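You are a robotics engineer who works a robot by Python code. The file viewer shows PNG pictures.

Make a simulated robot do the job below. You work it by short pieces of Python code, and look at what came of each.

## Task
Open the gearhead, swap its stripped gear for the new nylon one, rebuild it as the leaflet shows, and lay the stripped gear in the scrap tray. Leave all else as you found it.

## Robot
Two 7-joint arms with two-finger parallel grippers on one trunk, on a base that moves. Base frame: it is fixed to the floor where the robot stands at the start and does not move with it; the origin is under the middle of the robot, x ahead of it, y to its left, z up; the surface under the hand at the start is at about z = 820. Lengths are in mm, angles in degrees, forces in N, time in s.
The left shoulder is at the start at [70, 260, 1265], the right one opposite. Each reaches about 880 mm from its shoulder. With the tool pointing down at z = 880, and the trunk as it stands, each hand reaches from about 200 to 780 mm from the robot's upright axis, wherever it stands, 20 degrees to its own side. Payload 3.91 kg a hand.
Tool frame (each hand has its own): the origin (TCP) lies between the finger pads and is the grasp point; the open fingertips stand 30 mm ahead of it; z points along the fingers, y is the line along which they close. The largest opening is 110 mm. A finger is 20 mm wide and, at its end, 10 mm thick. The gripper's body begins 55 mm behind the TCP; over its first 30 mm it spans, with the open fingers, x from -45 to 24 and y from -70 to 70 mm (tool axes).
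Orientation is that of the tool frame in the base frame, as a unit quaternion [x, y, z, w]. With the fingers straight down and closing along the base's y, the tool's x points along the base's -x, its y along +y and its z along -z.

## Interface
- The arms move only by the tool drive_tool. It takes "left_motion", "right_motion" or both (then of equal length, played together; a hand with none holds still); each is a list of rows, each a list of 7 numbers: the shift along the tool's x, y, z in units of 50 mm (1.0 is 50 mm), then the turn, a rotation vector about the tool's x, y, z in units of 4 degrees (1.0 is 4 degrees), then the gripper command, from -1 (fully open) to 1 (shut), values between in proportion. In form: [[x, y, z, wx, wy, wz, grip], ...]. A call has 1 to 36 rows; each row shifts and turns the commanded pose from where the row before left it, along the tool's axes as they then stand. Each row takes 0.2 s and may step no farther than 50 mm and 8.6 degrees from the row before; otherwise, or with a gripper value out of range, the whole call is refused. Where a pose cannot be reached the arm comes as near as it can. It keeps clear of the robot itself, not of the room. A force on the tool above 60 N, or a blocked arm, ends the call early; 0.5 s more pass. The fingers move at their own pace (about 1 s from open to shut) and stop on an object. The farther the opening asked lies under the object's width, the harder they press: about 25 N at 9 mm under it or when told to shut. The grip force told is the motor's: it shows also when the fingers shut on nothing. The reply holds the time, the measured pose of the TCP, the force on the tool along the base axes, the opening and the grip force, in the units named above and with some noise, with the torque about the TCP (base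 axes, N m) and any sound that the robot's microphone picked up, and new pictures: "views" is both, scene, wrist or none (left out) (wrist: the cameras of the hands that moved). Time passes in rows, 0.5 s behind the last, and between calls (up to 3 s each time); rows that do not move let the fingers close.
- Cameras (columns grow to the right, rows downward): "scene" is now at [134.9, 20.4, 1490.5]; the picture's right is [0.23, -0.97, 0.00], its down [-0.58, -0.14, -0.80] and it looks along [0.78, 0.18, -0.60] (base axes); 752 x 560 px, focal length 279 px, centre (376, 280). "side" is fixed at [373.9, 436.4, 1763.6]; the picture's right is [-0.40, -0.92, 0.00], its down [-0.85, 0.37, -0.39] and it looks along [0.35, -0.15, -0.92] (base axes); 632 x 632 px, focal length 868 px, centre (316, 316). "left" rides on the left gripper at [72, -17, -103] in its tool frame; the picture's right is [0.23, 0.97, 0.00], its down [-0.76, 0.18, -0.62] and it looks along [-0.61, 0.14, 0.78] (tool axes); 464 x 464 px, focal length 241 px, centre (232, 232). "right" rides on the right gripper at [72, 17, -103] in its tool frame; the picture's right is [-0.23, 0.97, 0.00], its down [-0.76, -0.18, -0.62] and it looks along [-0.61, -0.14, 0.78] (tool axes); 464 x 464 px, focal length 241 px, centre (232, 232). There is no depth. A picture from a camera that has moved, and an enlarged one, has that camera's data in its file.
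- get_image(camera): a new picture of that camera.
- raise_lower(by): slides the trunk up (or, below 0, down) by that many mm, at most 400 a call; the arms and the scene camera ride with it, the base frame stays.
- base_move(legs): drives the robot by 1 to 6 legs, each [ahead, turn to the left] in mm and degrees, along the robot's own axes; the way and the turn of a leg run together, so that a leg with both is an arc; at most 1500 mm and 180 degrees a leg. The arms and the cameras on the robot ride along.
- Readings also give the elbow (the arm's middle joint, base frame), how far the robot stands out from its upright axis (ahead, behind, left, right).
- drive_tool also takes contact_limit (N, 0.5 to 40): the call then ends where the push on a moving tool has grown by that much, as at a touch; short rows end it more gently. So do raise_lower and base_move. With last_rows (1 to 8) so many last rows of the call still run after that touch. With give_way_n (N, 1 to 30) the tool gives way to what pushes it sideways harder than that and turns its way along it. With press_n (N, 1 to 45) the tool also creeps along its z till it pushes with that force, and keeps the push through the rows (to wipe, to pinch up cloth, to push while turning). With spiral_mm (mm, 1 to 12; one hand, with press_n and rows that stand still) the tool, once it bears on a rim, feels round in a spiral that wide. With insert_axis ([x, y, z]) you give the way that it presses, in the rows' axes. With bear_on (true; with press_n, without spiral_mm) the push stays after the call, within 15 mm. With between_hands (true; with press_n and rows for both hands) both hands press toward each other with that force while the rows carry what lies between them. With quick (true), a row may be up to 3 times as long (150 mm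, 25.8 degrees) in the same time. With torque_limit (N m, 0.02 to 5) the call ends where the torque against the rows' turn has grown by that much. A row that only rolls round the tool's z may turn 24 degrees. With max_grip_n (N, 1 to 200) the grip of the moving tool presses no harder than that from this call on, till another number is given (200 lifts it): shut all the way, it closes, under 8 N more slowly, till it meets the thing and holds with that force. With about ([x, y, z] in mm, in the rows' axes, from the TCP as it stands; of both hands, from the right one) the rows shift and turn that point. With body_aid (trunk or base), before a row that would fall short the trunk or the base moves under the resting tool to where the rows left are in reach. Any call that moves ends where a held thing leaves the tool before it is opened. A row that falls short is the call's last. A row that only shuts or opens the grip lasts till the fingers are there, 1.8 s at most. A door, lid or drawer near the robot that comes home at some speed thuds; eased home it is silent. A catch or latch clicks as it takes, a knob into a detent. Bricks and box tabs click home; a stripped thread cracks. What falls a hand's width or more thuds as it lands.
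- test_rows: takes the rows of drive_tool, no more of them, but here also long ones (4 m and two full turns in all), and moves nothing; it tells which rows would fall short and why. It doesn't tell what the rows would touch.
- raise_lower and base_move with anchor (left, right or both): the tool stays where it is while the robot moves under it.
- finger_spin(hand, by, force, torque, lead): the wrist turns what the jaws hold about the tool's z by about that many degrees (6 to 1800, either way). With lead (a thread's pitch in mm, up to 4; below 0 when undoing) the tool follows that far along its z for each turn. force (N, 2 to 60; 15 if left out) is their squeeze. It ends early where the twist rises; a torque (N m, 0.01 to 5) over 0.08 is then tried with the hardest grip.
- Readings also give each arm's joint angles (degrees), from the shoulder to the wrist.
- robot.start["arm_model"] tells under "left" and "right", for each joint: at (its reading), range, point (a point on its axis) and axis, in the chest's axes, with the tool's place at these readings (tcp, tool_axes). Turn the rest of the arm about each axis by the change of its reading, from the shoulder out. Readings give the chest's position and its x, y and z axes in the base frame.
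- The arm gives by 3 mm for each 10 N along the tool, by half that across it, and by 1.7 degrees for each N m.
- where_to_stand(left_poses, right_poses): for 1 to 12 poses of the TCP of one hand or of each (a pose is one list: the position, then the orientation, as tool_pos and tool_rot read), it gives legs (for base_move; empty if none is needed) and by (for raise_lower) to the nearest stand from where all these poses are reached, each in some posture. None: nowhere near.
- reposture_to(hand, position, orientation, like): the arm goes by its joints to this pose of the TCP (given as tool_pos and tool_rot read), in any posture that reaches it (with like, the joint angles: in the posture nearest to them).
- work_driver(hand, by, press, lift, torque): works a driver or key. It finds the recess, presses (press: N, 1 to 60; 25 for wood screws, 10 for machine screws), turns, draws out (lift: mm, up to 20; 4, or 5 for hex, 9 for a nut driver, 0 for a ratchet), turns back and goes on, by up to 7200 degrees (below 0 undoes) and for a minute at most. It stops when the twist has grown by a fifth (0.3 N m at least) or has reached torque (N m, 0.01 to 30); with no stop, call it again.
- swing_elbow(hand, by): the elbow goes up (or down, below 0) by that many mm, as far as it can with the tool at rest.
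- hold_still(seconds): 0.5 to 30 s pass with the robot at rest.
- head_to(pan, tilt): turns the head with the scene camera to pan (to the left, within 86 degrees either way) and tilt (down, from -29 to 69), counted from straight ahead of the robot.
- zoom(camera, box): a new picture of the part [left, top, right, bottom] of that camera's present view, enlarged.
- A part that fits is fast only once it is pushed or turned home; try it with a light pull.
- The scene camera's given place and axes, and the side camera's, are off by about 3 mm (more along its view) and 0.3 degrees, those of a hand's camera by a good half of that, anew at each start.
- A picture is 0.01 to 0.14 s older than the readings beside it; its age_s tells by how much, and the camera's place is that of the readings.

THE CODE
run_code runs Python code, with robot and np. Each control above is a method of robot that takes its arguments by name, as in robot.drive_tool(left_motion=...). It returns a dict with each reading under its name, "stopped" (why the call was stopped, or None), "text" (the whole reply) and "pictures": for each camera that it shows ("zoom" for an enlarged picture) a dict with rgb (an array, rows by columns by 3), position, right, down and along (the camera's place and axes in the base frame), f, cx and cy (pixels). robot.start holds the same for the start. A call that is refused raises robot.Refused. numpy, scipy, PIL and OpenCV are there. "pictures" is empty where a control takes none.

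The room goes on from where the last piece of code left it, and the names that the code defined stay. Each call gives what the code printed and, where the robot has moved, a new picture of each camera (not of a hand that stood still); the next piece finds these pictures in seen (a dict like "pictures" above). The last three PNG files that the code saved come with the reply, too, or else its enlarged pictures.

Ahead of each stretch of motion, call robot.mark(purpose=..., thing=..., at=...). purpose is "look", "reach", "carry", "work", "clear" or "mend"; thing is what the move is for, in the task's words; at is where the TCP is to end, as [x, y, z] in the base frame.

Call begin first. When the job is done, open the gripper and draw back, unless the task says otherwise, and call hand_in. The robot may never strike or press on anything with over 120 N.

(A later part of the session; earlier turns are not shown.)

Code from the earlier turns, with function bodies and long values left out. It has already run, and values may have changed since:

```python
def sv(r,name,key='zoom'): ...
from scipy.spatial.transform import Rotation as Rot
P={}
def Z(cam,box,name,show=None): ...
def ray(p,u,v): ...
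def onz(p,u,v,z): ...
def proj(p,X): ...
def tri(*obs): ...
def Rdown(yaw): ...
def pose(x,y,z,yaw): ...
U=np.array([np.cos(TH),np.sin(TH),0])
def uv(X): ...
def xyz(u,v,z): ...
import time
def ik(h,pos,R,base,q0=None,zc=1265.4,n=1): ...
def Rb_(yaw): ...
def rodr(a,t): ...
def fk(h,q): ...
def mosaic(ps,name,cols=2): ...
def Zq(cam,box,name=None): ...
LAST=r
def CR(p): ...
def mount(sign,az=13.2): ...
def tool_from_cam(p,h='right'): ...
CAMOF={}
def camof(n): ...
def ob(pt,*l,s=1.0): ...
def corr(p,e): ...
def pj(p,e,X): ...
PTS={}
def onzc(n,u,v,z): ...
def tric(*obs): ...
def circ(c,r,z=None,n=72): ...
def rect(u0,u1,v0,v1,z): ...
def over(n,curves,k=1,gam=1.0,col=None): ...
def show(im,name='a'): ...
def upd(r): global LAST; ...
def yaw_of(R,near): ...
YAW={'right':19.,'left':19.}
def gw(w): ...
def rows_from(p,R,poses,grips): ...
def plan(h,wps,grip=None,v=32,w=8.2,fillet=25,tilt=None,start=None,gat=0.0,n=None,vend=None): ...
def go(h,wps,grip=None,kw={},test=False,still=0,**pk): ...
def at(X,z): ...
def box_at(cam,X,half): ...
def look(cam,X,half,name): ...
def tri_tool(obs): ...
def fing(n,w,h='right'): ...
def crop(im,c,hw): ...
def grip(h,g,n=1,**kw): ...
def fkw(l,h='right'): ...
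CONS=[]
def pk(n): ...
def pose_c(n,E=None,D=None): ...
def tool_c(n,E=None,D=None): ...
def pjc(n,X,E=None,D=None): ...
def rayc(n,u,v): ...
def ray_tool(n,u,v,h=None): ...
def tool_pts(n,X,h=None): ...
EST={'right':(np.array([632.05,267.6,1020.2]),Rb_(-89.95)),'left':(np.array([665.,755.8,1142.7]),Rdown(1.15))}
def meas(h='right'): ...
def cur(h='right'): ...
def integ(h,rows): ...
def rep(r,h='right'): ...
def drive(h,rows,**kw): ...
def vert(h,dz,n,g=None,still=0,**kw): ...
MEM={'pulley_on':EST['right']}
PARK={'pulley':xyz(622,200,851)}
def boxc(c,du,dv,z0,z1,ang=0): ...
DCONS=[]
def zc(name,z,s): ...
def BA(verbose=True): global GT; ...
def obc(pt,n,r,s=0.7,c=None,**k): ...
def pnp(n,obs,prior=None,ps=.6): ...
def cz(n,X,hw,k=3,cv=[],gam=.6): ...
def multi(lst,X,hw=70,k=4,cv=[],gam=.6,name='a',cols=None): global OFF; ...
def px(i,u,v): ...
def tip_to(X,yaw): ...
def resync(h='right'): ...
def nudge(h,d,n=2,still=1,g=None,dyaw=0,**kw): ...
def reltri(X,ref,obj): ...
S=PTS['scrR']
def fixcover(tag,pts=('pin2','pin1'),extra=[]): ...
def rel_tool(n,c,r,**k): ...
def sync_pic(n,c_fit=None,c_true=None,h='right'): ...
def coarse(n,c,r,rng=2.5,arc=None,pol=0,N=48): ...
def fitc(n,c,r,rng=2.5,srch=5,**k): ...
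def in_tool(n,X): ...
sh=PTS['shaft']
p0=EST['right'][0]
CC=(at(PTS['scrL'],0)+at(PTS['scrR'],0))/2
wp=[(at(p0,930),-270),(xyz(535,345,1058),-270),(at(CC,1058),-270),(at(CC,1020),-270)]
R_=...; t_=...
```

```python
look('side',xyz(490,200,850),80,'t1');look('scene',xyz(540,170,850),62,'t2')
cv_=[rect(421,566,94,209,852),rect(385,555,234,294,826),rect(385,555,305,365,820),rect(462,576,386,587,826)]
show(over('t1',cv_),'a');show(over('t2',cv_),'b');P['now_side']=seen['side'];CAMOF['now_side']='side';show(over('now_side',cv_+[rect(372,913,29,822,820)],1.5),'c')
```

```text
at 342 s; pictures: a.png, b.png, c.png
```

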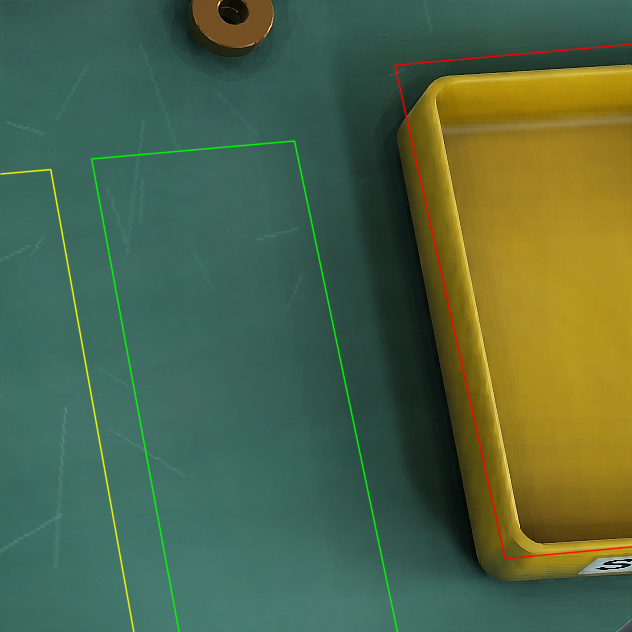

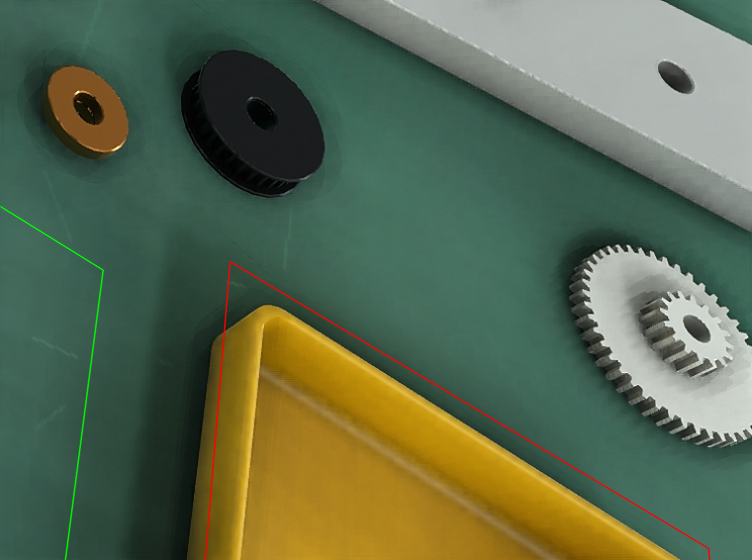

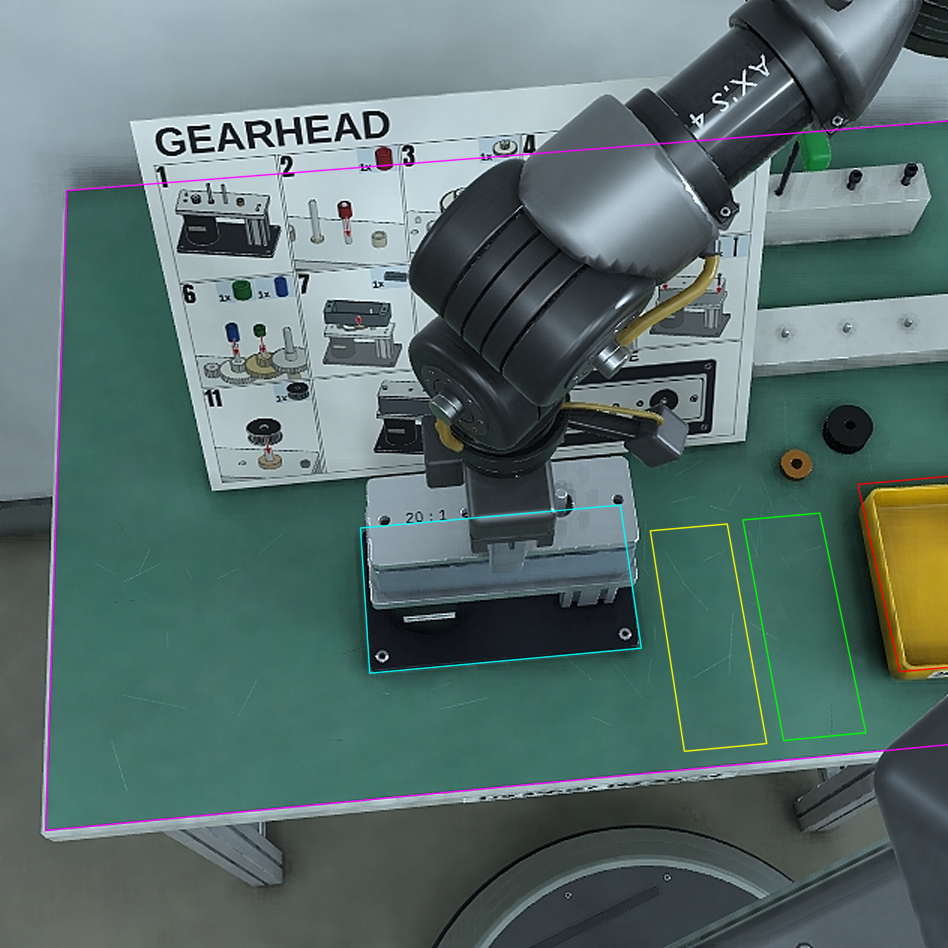

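```python
PARK['cover']=xyz(478,258,851);PARK['housing']=xyz(478,333,880)
r=vert('right',38,8,contact_limit=6)
if not r['stopped']:
    wp=[(xyz(490,285,1054),-195),(at(PARK['cover'],975),-180),(at(PARK['cover'],857),-180)]
    go('right',wp,test=True,fillet=[45,35])
    go('right',wp,fillet=[45,35])
    vert('right',-10,9,contact_limit=3.5)
    look('side',xyz(518.6,487,955),80,'t3');show(P['t3']['rgb'])
```

```text
[344.1] right meas uv [ 517.87  488.45 1050.76] est uv [ 518.55  486.86 1050.7 ] diff [-0.67  1.59  0.06] yaw -269.80/-270.00 tilt [ 0.01 -0.01] F(uv) [-0.07 -0.44 -1.7 ] M(uv) [-0.    0.01  0.  ] w 60.2 gf 25.3 q [ 111.   -2. -107.  111.  -66.   14.  132.]
18 right hand would fall short: row 10, 11, 12, 13 (row 10: joint 4 at its end (1 is at the shoulder); short by 19.0 mm and 7.0 degrees; another posture of the arm reaches the last pose; with body_aid the robot looks for a place from which the rows are in reach)
[346.5] right meas uv [ 494.26  318.16 1052.97] est uv [478. 258. 857.] diff [ 16.26  60.16 195.97] yaw -206.87/-180.00 tilt [-0.13 -0.12] F(uv) [ 0.26  0.5  -2.7 ] M(uv) [ 0.01  0.   -0.03] w 60.2 gf 25.0 q [ 130.    9. -131.  144.  -40.    1.   77.]
   >> None ['right hand out of reach, approached as far as the arm can: row 10 (row 10: joint 4 at its end (1 is at the shoulder); short by 19.0 mm and 7.0 degrees)']
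[348.8] right meas uv [ 494.96  316.4  1043.05] est uv [478. 258. 847.] diff [ 16.96  58.4  196.05] yaw -206.89/-180.00 tilt [-0.13 -0.09] F(uv) [-0.16 -0.16 -2.4 ] M(uv) [ 0.02 -0.03 -0.01] w 60.2 gf 24.9 q [ 127.   10. -130.  144.  -43.    0.   77.]
at 349 s; pictures: scene, right, side, a.png
```

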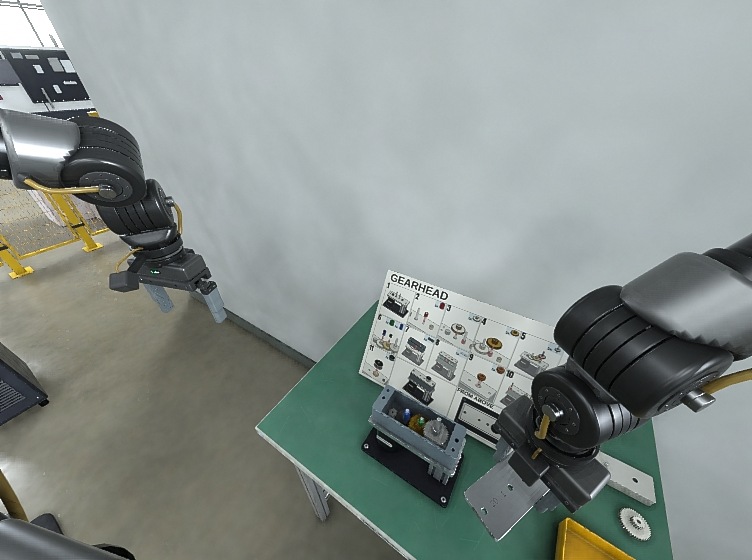

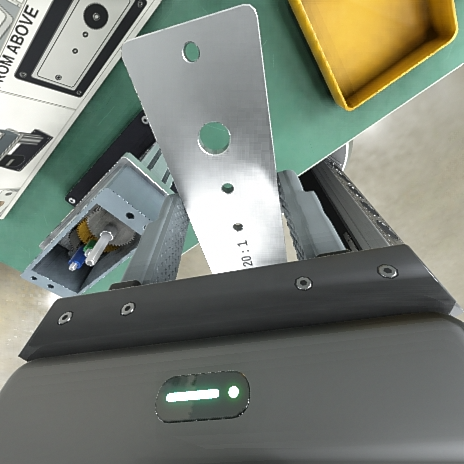

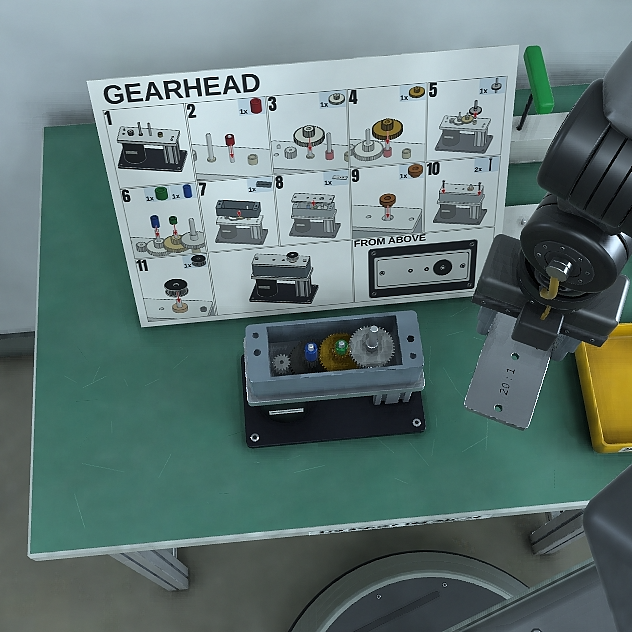

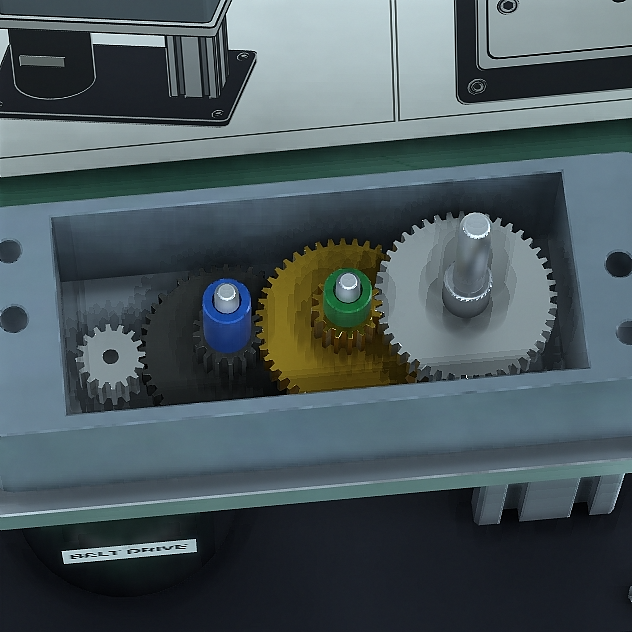

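```python
def go(h,wps,grip=None,kw={},test=False,still=0,**pk):
    rows,y,g=plan(h,wps,grip,**pk);rows+=[[0,0,0,0,0,0,g]]*still
    t=robot.test_rows(**{h+'_motion':rows[:36]})['text']
    if test: print(len(rows),t);return
    if 'every row is in reach' not in t: raise RuntimeError('not moved: '+t)
    r=drive(h,rows,**kw)
    if not r['stopped']: YAW[h]=y
    if 'out of reach' in r['text']: resync(h);rep(r,h);raise RuntimeError('fell short')
    rep(r,h);return r
look('side',xyz(518.6,520,950),52,'t4');look('side',xyz(518.6,455,960),52,'t5');look('scene',xyz(518.6,487,960),62,'t6')
resync()
wp=[(xyz(492,308,930),-183),(at(PARK['cover'],882),-180),(at(PARK['cover'],857),-180)]
go('right',wp,fillet=[35,12],v=25)
vert('right',-10,9,contact_limit=3.5)
mosaic([P['t4'],P['t5']],'a.png');show(over('t6',[],1.5,.8),'b')
```

```text
[351.4] right meas uv [477.82 257.93 856.95] est uv [478. 258. 857.] diff [-0.18 -0.07 -0.05] yaw -179.77/-180.00 tilt [ 0.08 -0.32] F(uv) [-0.32 -0.63 -2.  ] M(uv) [0.03 0.01 0.02] w 60.2 gf 25.3 q [  84.   20. -128.  136.  -64.  -32.   39.]
[353.4] right meas uv [477.83 258.79 852.75] est uv [477.83 258.79 852.75] diff [0. 0. 0.] yaw -179.78/-179.78 tilt [ 0.05 -0.16] F(uv) [ 0.22 -0.67 -2.9 ] M(uv) [ 0.01 -0.02  0.  ] w 60.2 gf 25.0 q [  84.   20. -128.  135.  -64.  -32.   38.]
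   >> stopped in row 7 (right hand): the force on the tool changed by as much as was asked; the commanded pose now lies on the row's line, as far along as the tool got ["stopped in row 7 (right hand): the force on the tool changed by as much as was asked; the commanded pose now lies on the row's line, as far along as the tool got"]
at 353 s; pictures: scene, right, side, a.png, b.png
```

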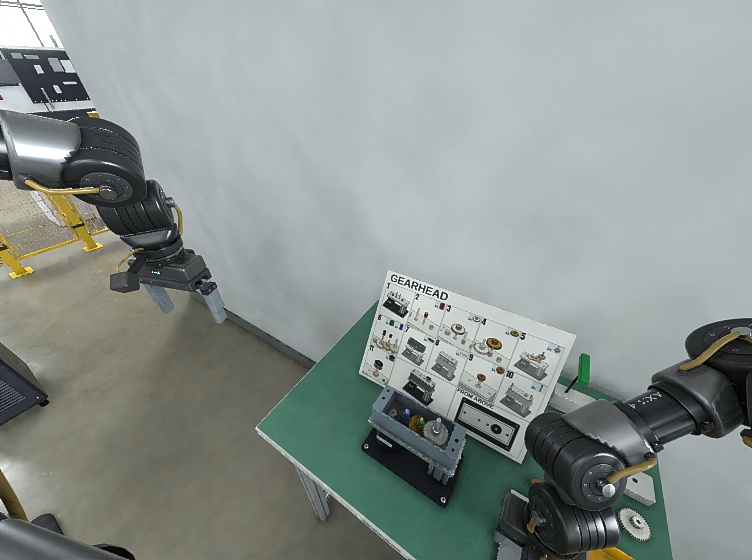

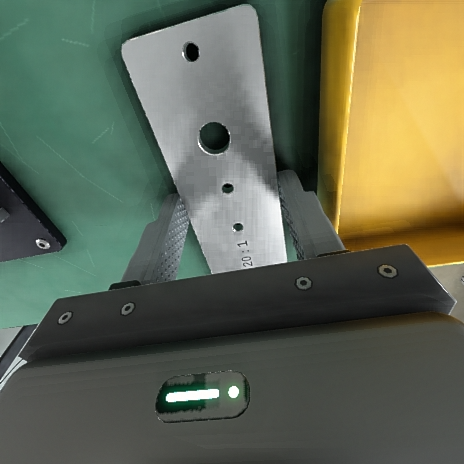

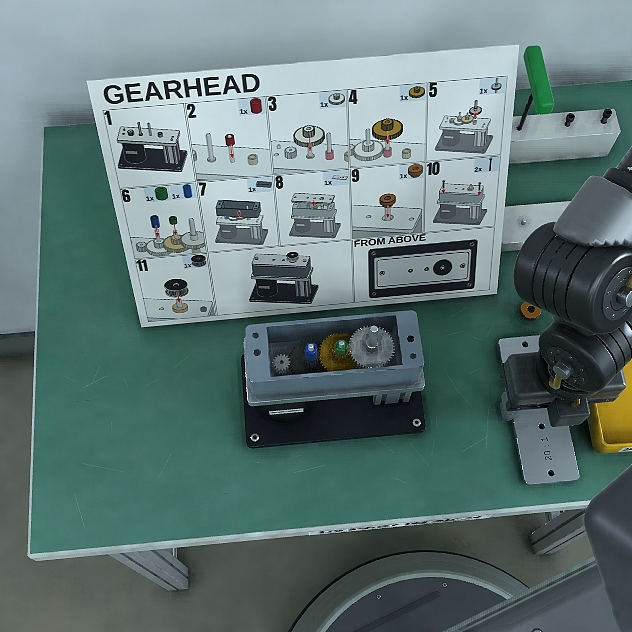

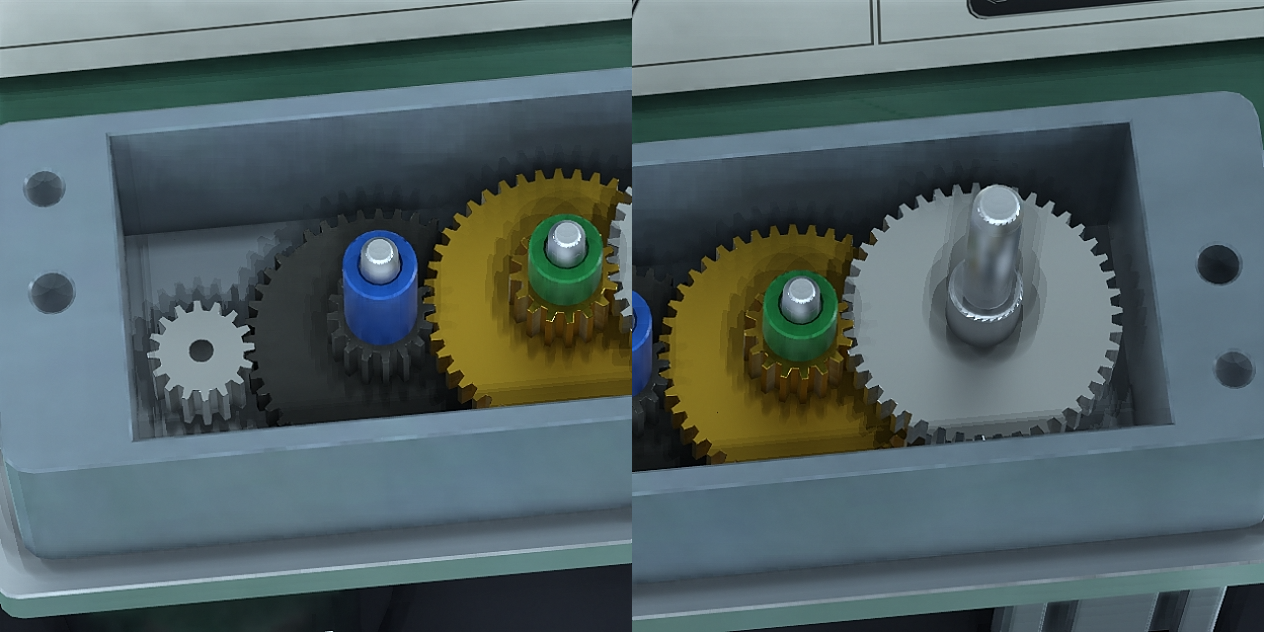

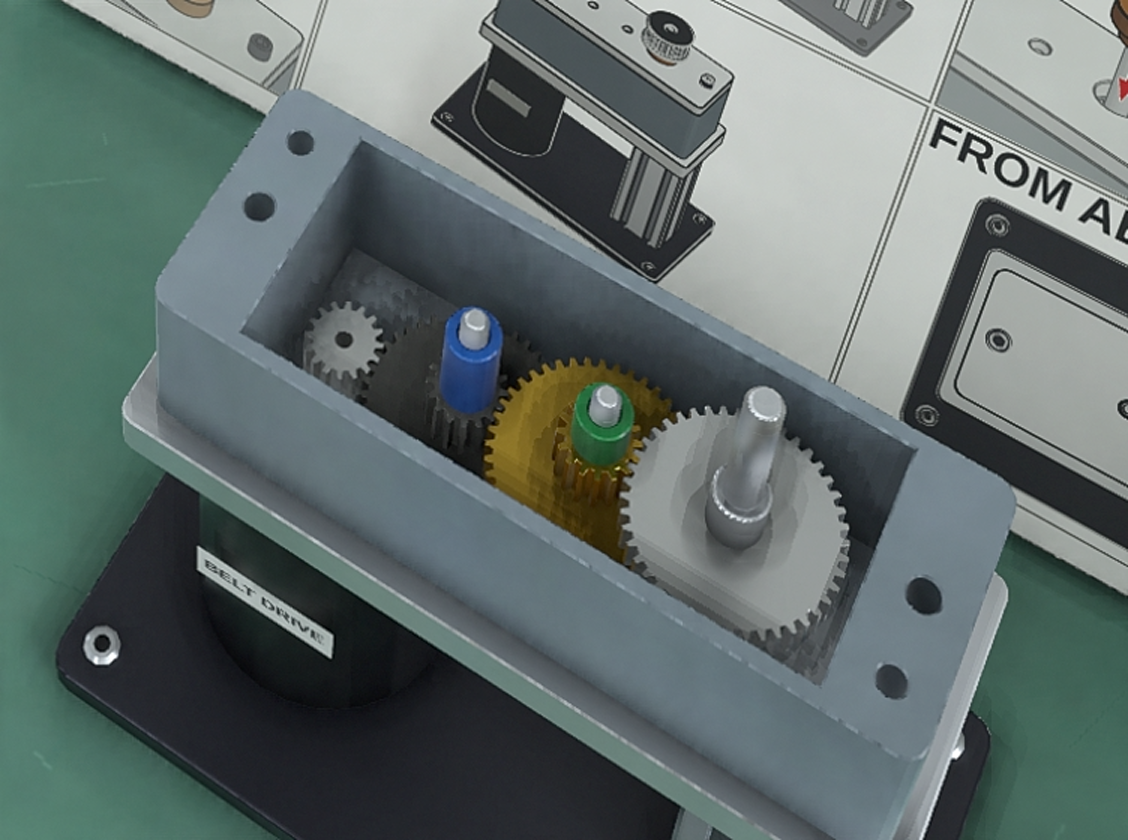

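```python
MEM['cover_park']=EST['right']
robot.mark(purpose='clear',thing='cover',at=at(PARK['cover'],885).tolist())
grip('right',gw(71))
p0=EST['right'][0]
robot.mark(purpose='reach',thing='housing',at=at(CC,982).tolist())
wp=[(at(p0,892),-180),(xyz(505,315,935),-195),(xyz(518,345,1052),-250),(at(CC,1052),-270),(at(CC,1015),-270)]
go('right',wp,fillet=[15,35,35,18],still=1,grip=gw(78),gat=.4)
look('right',at(S,975),50,'o1');look('right',at(PTS['pin2'],975),39,'o2');look('right',at(PTS['pin1'],975),39,'o3');look('right',at(sh,995),45,'o4')
mosaic([over('o1',[circ(S,3.5,974.85)]),over('o2',[at(PTS['pin2'],978)]),over('o3',[at(PTS['pin1'],978)]),over('o4',[circ(sh,3)])],'a.png',2)
```

```text
[353.9] right meas uv [477.8  259.02 852.7 ] est uv [477.83 258.79 852.75] diff [-0.03  0.23 -0.05] yaw -179.78/-179.78 tilt [ 0.04 -0.16] F(uv) [0.32 0.31 0.5 ] M(uv) [ 0.02 -0.05  0.  ] w 70.8 gf 0.2 q [  84.   20. -128.  135.  -64.  -32.   38.]
[358.1] right meas uv [ 519.14  488.32 1014.65] est uv [ 518.55  486.86 1015.  ] diff [ 0.59  1.46 -0.35] yaw -270.13/-270.00 tilt [-0.17  0.16] F(uv) [ 0.1   0.35 -0.2 ] M(uv) [-0.   -0.02 -0.01] w 77.6 gf 0.1 q [ 110.   -3. -111.  110.  -63.   11.  132.]
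at 358 s; pictures: scene, right, side, a.png
```

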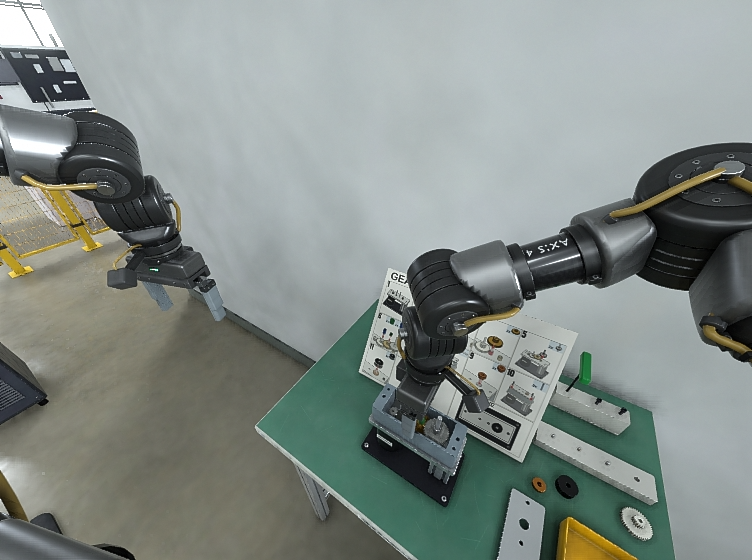

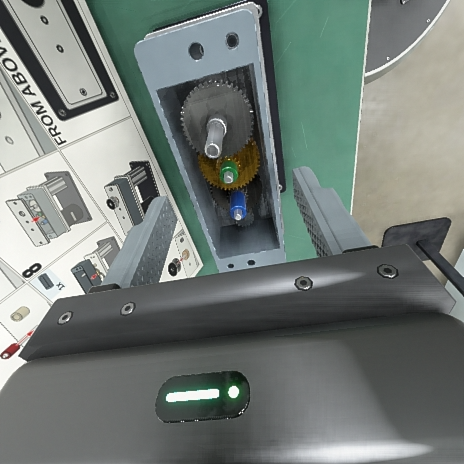

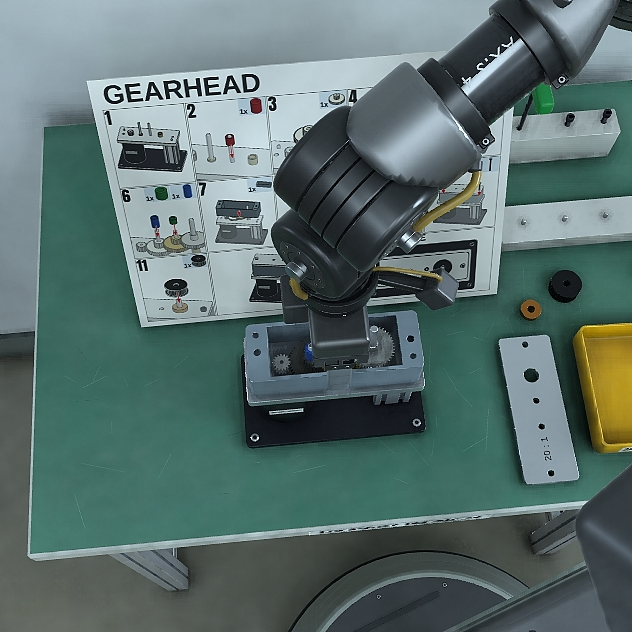

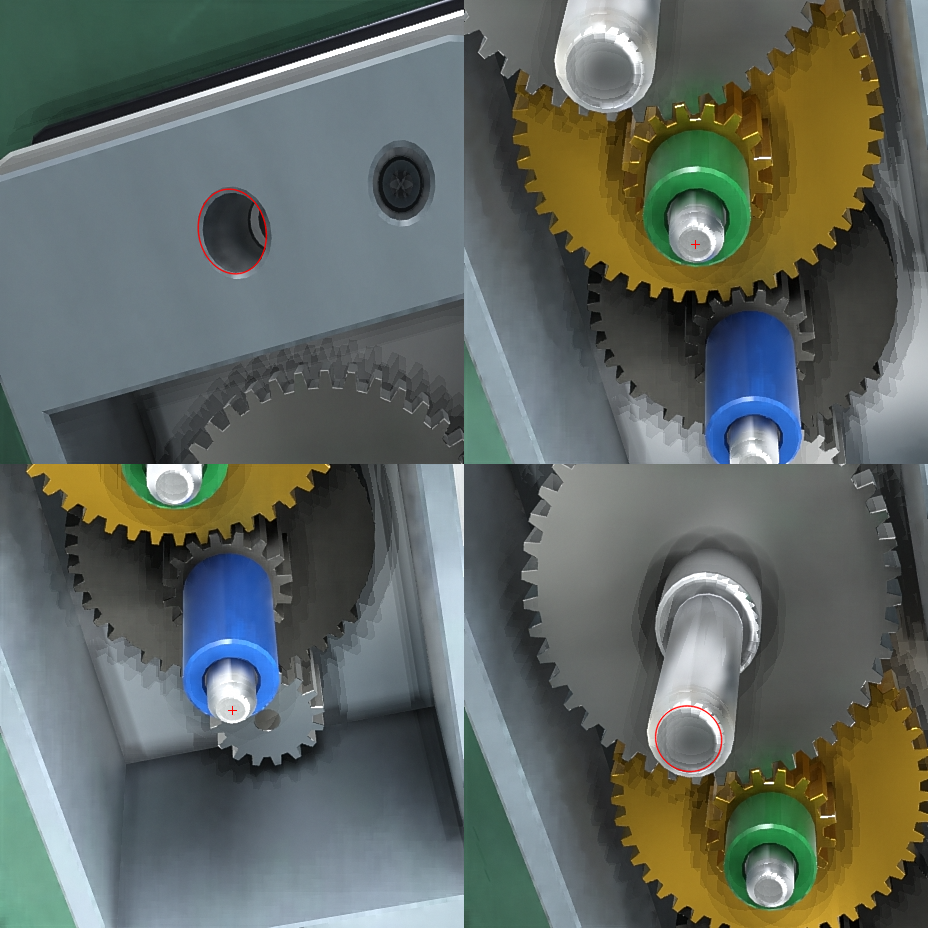

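```python
k=1/1.5
ob('pinT1',('t4',379.5,251),('t6',475*k,320*k),('o3',232,247))
ob('pinT2',('t4',566,234),('t5',168.5,290),('t6',606*k,397*k),('o2',232,244.5))
ob('hsR',('t5',587,264),('o1',234.5,232.5),('t6',924*k,595*k));ob('hdR',('t5',602,369),('o1',403,183),('t6',891*k,681*k))
ob('hsL',('t4',52,292),('t6',259*k,206*k));ob('hdL',('t4',44,188),('t6',300*k,142*k));ob('boltL',('t6',101*k,644*k))
CONS.append(lambda X:[(X['pinT1'][2]-X['pinT2'][2])/.05]+[(X[a][2]-X['hsR'][2])/.05 for a in('hdR','hsL','hdL')]+list((X['pinT1']-X['pin1'])[:2]/.25)+list((X['pinT2']-X['pin2'])[:2]/.25))
DCONS.append(('o1',np.array(P['o1']['read']['right_tool_pos']),np.array([.7,.7,.7])))
t0=time.time();BA();print(time.time()-t0);t_,R_=tool_c('o1');print(uv(t_))
```

```text
right [ 0.02 -2.17 -4.11 -0.05  0.28 -0.12] tool [ 23.39 -63.87  25.2   45.92   9.63   0.81  29.68]
boltL uv [473.59 577.28 829.36] +- [0.41 0.43 0.8 ]
boltR uv [473.61 397.08 829.36] +- [0.35 0.34 0.8 ]
hdL uv [536.19 562.22 973.6 ] +- [0.43 0.37 0.82]
hdR uv [500.39 412.09 973.6 ] +- [0.29 0.3  0.82]
hole1 uv [818.73 166.9  870.97] +- [0.35 0.37 0.73]
hole2 uv [818.73 121.86 870.97] +- [0.35 0.43 0.73]
hsL uv [518.26 562.13 973.6 ] +- [0.42 0.37 0.82]
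hsR uv [518.44 412.06 973.6 ] +- [0.31 0.3  0.82]
keyhole uv [818.74 226.9  870.97] +- [0.38 0.44 0.73]
newgear uv [628.79  86.1  839.09] +- [0.39 0.39 0.61]
peg1 uv [703.58 236.99 848.93] +- [0.36 0.44 0.58]
peg2 uv [703.6  186.88 848.93] +- [0.34 0.34 0.58]
peg3 uv [703.66 136.82 848.93] +- [0.32 0.35 0.58]
pin1 uv [518.62 509.55 981.29] +- [0.28 0.3  0.64]
pin2 uv [518.64 479.56 981.29] +- [0.27 0.29 0.64]
pinT1 uv [518.57 509.62 978.15] +- [0.3  0.32 0.68]
pinT2 uv [518.56 479.65 978.14] +- [0.29 0.29 0.68]
scrL uv [518.52 562.09 987.37] +- [0.34 0.36 0.62]
scrR uv [518.58 412.01 987.38] +- [0.27 0.29 0.61]
shaft uv [ 518.67  449.43 1007.27] +- [0.27 0.29 0.62]
shafthole uv [703.56  86.46 840.69] +- [0.34 0.39 0.62]
  res ('shaft', 'r2') [-0.01 -1.8 ]
  res ('pin2', 'e6') [0.58 2.32]
  res ('peg3', 'k8') [ 0.01 -2.  ]
12.367766857147217
[ 519.02  487.79 1014.27]
at 358 s; pictures: none, as the robot has not moved
```

```python
S=PTS['scrR'];SL=PTS['scrL'];sh=PTS['shaft'];CC=at((PTS['hsR']+PTS['hsL'])/2,0);print(uv(CC))
EST['right']=(t_,meas()[1])
go('right',[(at(CC,982),-270)],v=14)
grip('right',1.0);MEM['housing_on']=EST['right'];MEM['housing_on_meas']=meas()
look('right',at(S,974),60,'o5');look('right',at(PTS['pin2'],975),60,'o6')
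robot.mark(purpose='carry',thing='housing',at=PARK['housing'].tolist())
r=vert('right',12,6,contact_limit=14,still=2)
look('scene',xyz(488,487,950),62,'o7');show(over('o7',[],1.5),'b')
```

```text
[518.35 487.09   0.  ]
[359.5] right meas uv [519.4  486.87 982.54] est uv [518.35 487.09 982.  ] diff [ 1.05 -0.22  0.54] yaw -270.05/-270.00 tilt [-0.15  0.2 ] F(uv) [ 0.5  -0.26 -0.5 ] M(uv) [-0.03 -0.01 -0.02] w 77.6 gf 0.1 q [ 106.   -4. -114.  109.  -62.    7.  131.]
[360.8] right meas uv [519.55 486.1  981.91] est uv [518.35 487.09 982.  ] diff [ 1.2  -0.99 -0.09] yaw -270.02/-270.00 tilt [-0.05 -0.29] F(uv) [ 1.07 -0.07  0.1 ] M(uv) [ 0.24  0.12 -0.02] w 59.7 gf 24.8 q [ 106.   -4. -114.  110.  -61.    7.  132.]
[362.6] right meas uv [518.76 487.12 994.38] est uv [518.35 487.09 994.  ] diff [0.41 0.03 0.38] yaw -270.04/-270.00 tilt [-0.13 -0.28] F(uv) [ 0.25 -0.13 -4.2 ] M(uv) [ 0.   -0.01  0.  ] w 59.7 gf 25.0 q [ 108.   -4. -113.  110.  -62.    8.  132.]
at 363 s; pictures: scene, right, side, b.png
```

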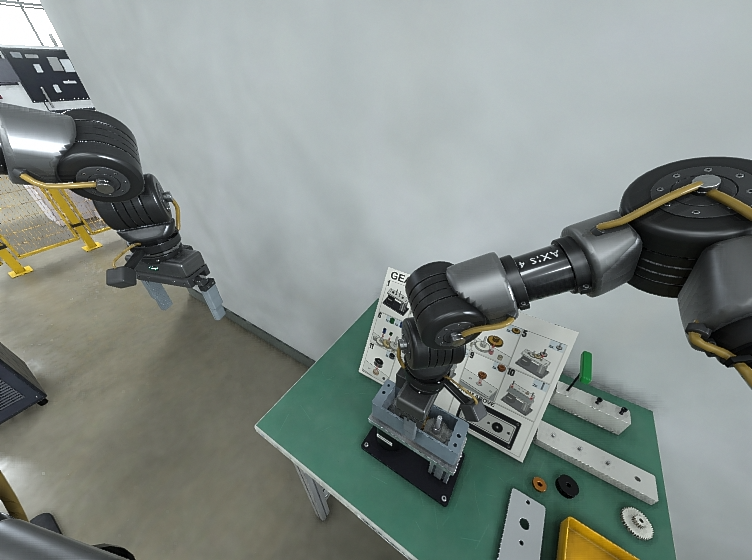

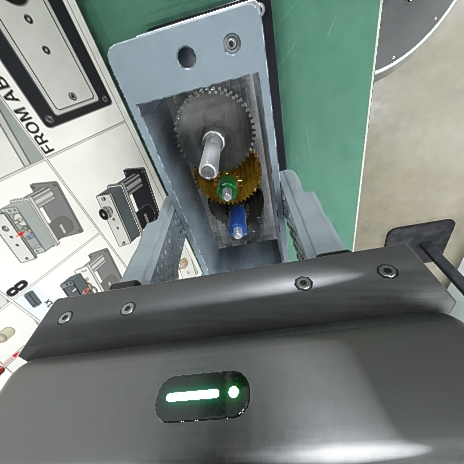

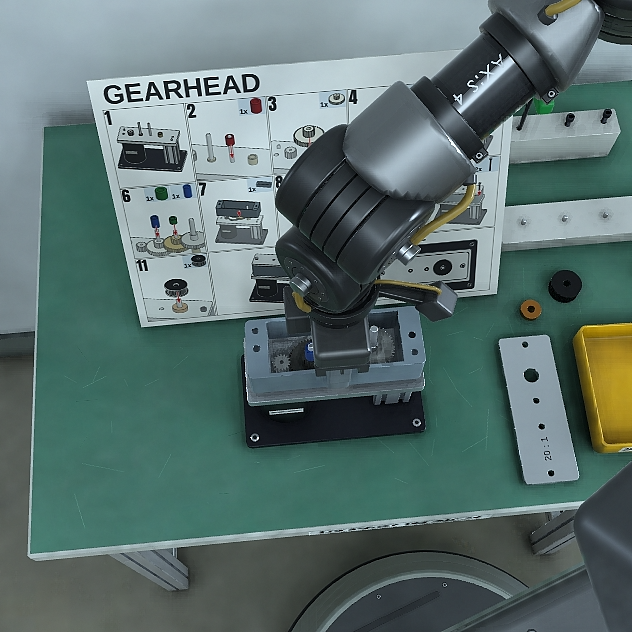

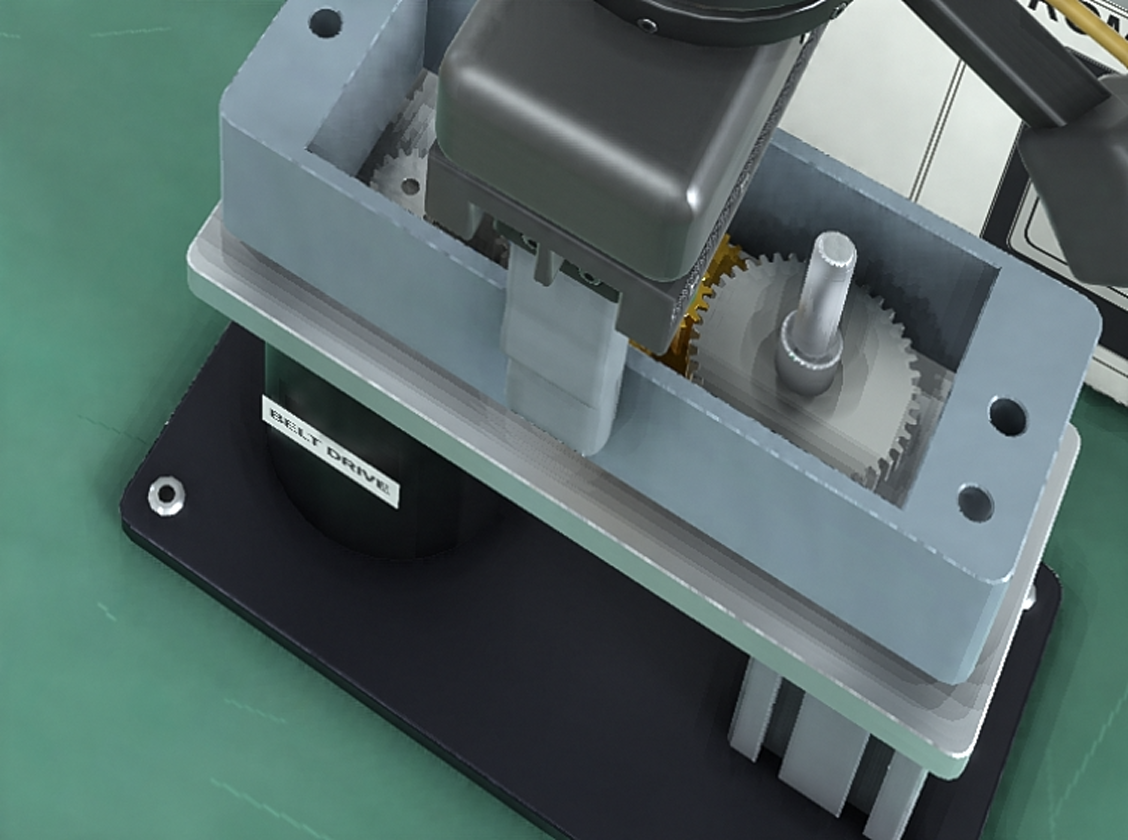

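```python
r=vert('right',82,14,contact_limit=5)
if not r['stopped']:
    wp=[(xyz(512,338,1078),-183),(xyz(480,333,965),-180),(at(PARK['housing'],885),-180)]
    go('right',wp,fillet=[25,35],v=28)
    vert('right',-12,10,contact_limit=5)
    look('side',xyz(518.6,530,935),52,'t7');look('side',xyz(518.6,445,950),52,'t8');look('scene',xyz(518.6,487,945),62,'t9')
    mosaic([P['t7'],P['t8']],'a.png');show(over('t9',[],2,.8),'b')
```

```text
[366.4] right meas uv [ 519.29  486.49 1078.07] est uv [ 518.35  487.09 1076.  ] diff [ 0.94 -0.6   2.07] yaw -270.04/-270.00 tilt [-0.04 -0.29] F(uv) [ 0.53 -0.35 -3.3 ] M(uv) [ 0.03 -0.01 -0.03] w 59.7 gf 25.0 q [ 117.   -1. -106.  112.  -64.   18.  133.]
[370.8] right meas uv [478.45 333.55 886.45] est uv [478. 333. 885.] diff [0.45 0.55 1.45] yaw -180.17/-180.00 tilt [-0.07 -0.03] F(uv) [ 0.5  -0.89 -3.1 ] M(uv) [ 0.02 -0.    0.  ] w 59.7 gf 24.9 q [  92.    8. -125.  132.  -62.  -21.   48.]
[373.1] right meas uv [479.92 333.46 874.72] est uv [478. 333. 873.] diff [1.92 0.46 1.72] yaw -180.16/-180.00 tilt [-0.01  0.06] F(uv) [-0.07 -1.07 -1.3 ] M(uv) [0.03 0.27 0.1 ] w 59.7 gf 25.1 q [  91.    9. -125.  131.  -62.  -22.   46.]
at 373 s; pictures: scene, right, side, a.png, b.png
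```

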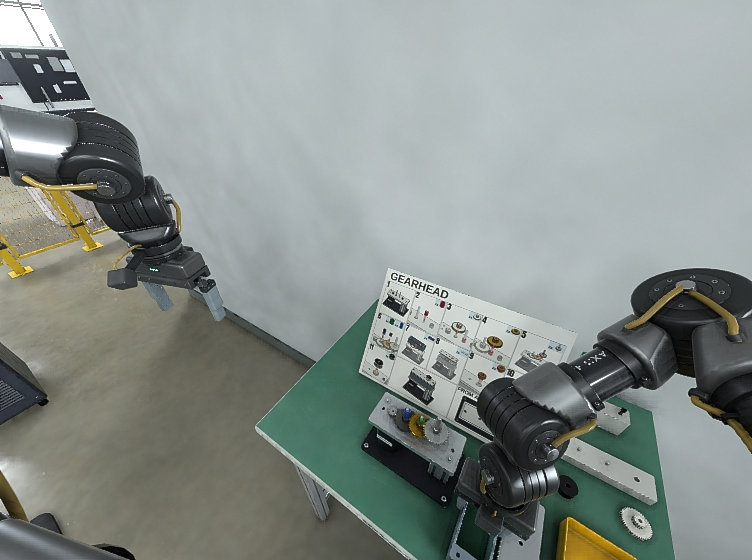

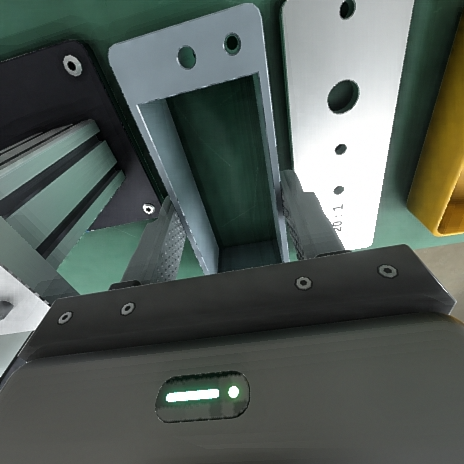

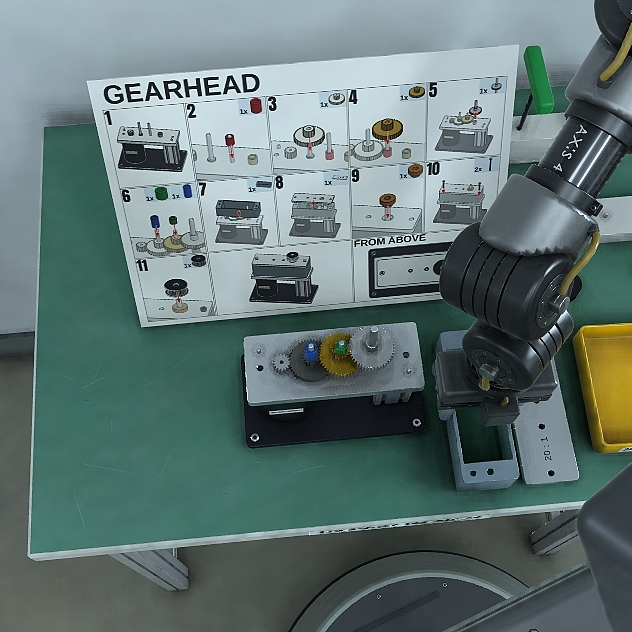

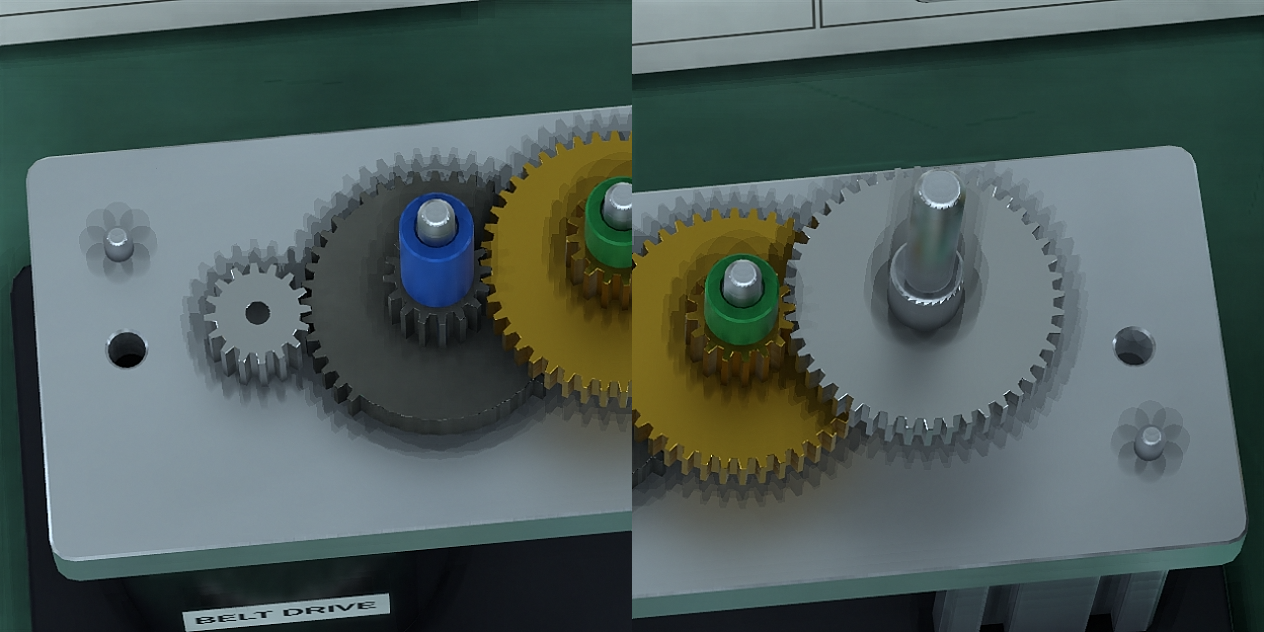

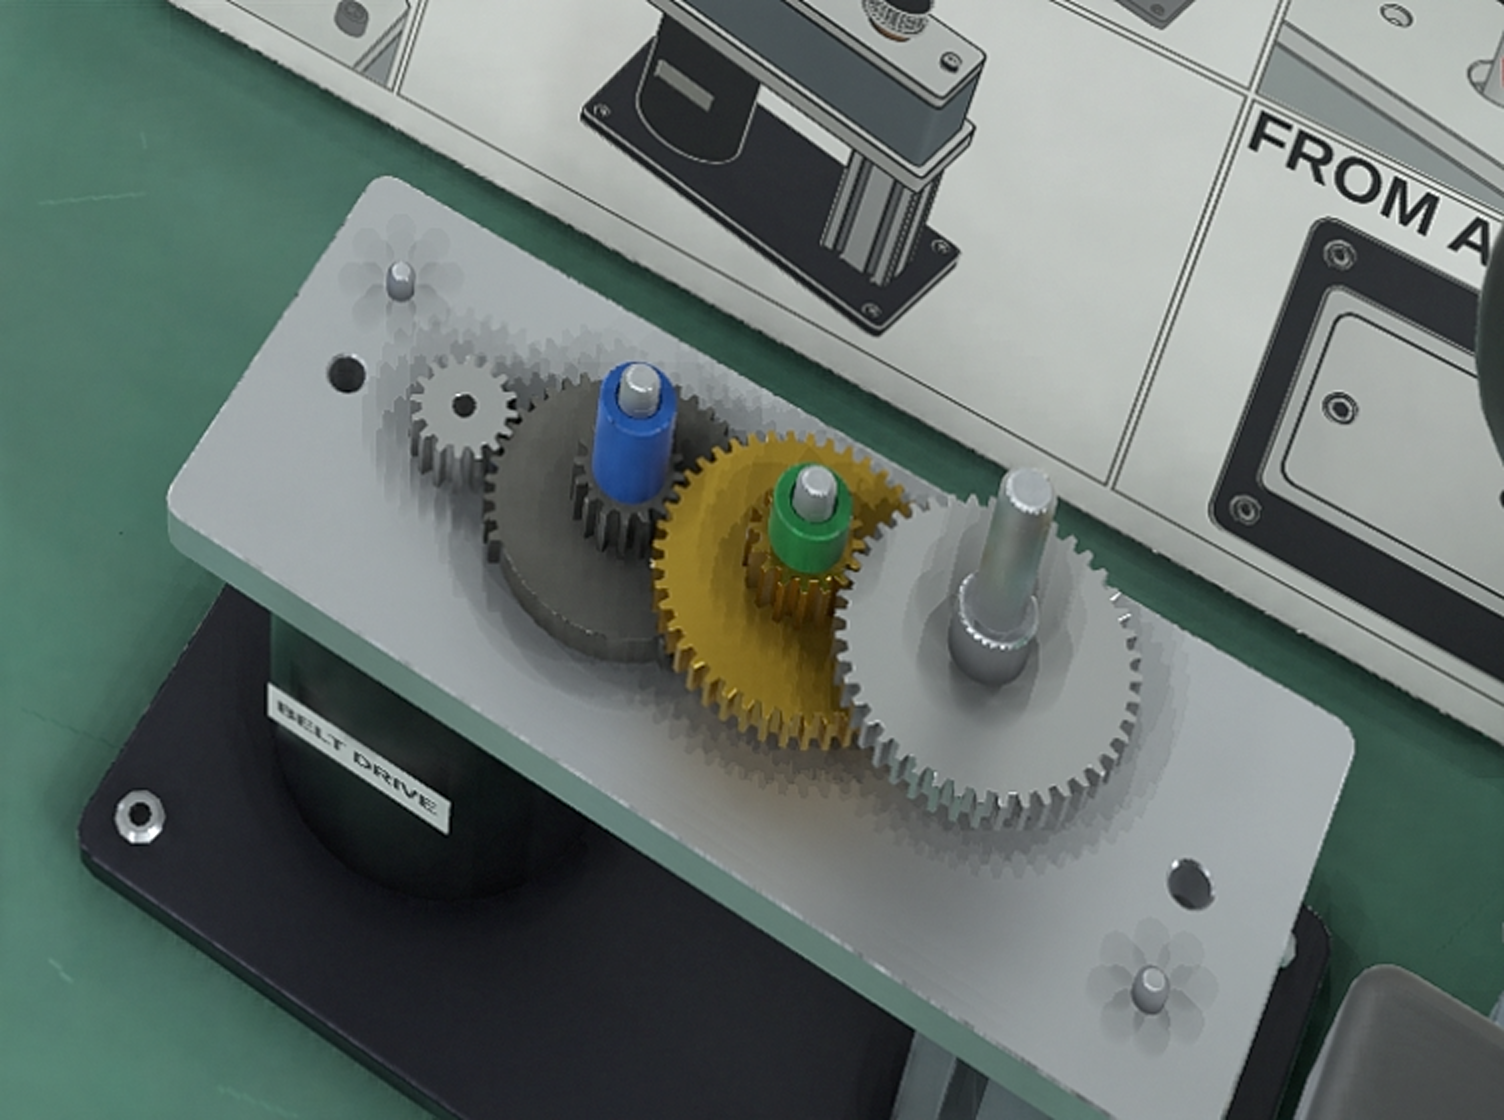

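```python
vert('right',-1.0,1,still=2)
MEM['housing_park']=meas()
ob('thrL',('t7',127,348),('t9',173,187));ob('thrR',('t8',502,346),('t9',595.5,442));ob('dowL',('t7',118,236),('t9',200.5,135.5));ob('dowR',('t8',520,433),('t9',577,488.5))
ob('motor',('t7',257.5,313),('t9',232,202.5));ob('pinT1',('t7',435,211),('t9',321,189));ob('pinT2',('t8',110,270),('t9',408.5,240));ob('boltL',('t9',70.5,407))
CONS.append(lambda X:[(X['thrL'][2]-X['thrR'][2])/.05,(X['dowL'][2]-X['dowR'][2])/.05]+list((X['thrL']-X['scrL'])[:2]/.15)+list((X['thrR']-X['scrR'])[:2]/.15)+list((X['dowL']-X['hdL'])[:2]/.3)+list((X['dowR']-X['hdR'])[:2]/.3)+[(X['motor']-X['pinT1'])@U/.1])
BA(False)
for k in('thrL','thrR','dowL','dowR','motor','pinT1','pinT2','hsR','pin1','shaft'): print(k,uv(PTS[k]))
p1,p2,sh=PTS['pinT1'],PTS['pinT2'],PTS['shaft']
def zon(n,u,v,axis,r,side=-1):
    """height at which the ray meets the cylinder of radius r round axis (side -1 near, +1 far)"""
    o,d=rayc(n,u,v);a=d[:2]@d[:2];b=2*(o-axis)[:2]@d[:2];c=(o-axis)[:2]@(o-axis)[:2]-r*r;t=(-b+side*np.sqrt(max(b*b-4*a*c,0)))/(2*a);return o[2]+t*d[2]
for n in('t7','t9'):
    for z in(972,974): c,r_,e=fitc(n,at(p1,z),6,arc=(190,350),rng=1.5);print('blue',n,z,uv(c),r_,e)
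print('blue top',zon('t7',437,193,p1,6,1),zon('t7',437,258,p1,6),'bottom',zon('t7',438,308,p1,6))
print('green top',zon('t8',110,254,p2,6,1),zon('t8',110,318,p2,6),'bottom',zon('t8',109,346,p2,6))
print('old gear top',zon('t7',440,420,p1,21.25),'bottom',zon('t7',440,435,p1,21.25))
print('brass top',zon('t8',112,471,p2,23.5),'bottom',zon('t8',112,485,p2,23.5))
print('out top',zon('t8',293,432,sh,23.5),'bottom',zon('t8',293,445,sh,23.5),'hub top',zon('t8',295,308,sh,6),'hub foot',zon('t8',293,331,sh,6))
```

```text
[373.9] right meas uv [478.82 332.64 874.36] est uv [478. 333. 872.] diff [ 0.82 -0.36  2.36] yaw -180.19/-180.00 tilt [0.06 0.02] F(uv) [ 1.42 -0.8   0.6 ] M(uv) [0.11 0.25 0.03] w 59.8 gf 24.8 q [  90.    9. -125.  131.  -62.  -22.   46.]
  res ('pin2', 'e6') [0.59 2.31]
  res ('peg3', 'k8') [-0.01 -2.  ]
  res ('pinT2', 't8') [0.42 3.01]
thrL [518.51 562.08 927.46]
thrR [518.56 412.01 927.46]
dowL [536.13 561.98 934.23]
dowR [500.5  412.09 934.23]
motor [518.6  539.66 939.09]
pinT1 [518.61 509.61 978.27]
pinT2 [518.6  479.65 978.26]
hsR [518.46 412.05 973.56]
pin1 [518.63 509.54 981.22]
shaft [ 518.66  449.41 1007.22]
blue t7 972 [518.44 509.54 972.  ] 5.995068464087398 0.008091916041880864
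blue t7 974 [517.7  509.58 974.  ] 5.9734966246730785 0.008540498527057405
blue t9 972 [518.01 509.23 972.  ] 6.297749979285532 0.07966810242769462
blue t9 974 [517.01 508.9  974.  ] 6.229321790053149 0.0740293671183343
blue top 971.2515724112907 973.5525352814547 bottom 950.0210693113605
green top 971.1798799383345 973.8500524730624 bottom 960.9174351333266
old gear top 937.9920708386381 bottom 930.1995171474422
brass top 949.6296317867341 bottom 942.5316637142201
out top 960.4574668364454 bottom 954.1028104565029 hub top 970.5783802033679 hub foot 960.0098155541048
at 374 s; pictures: scene, side
```

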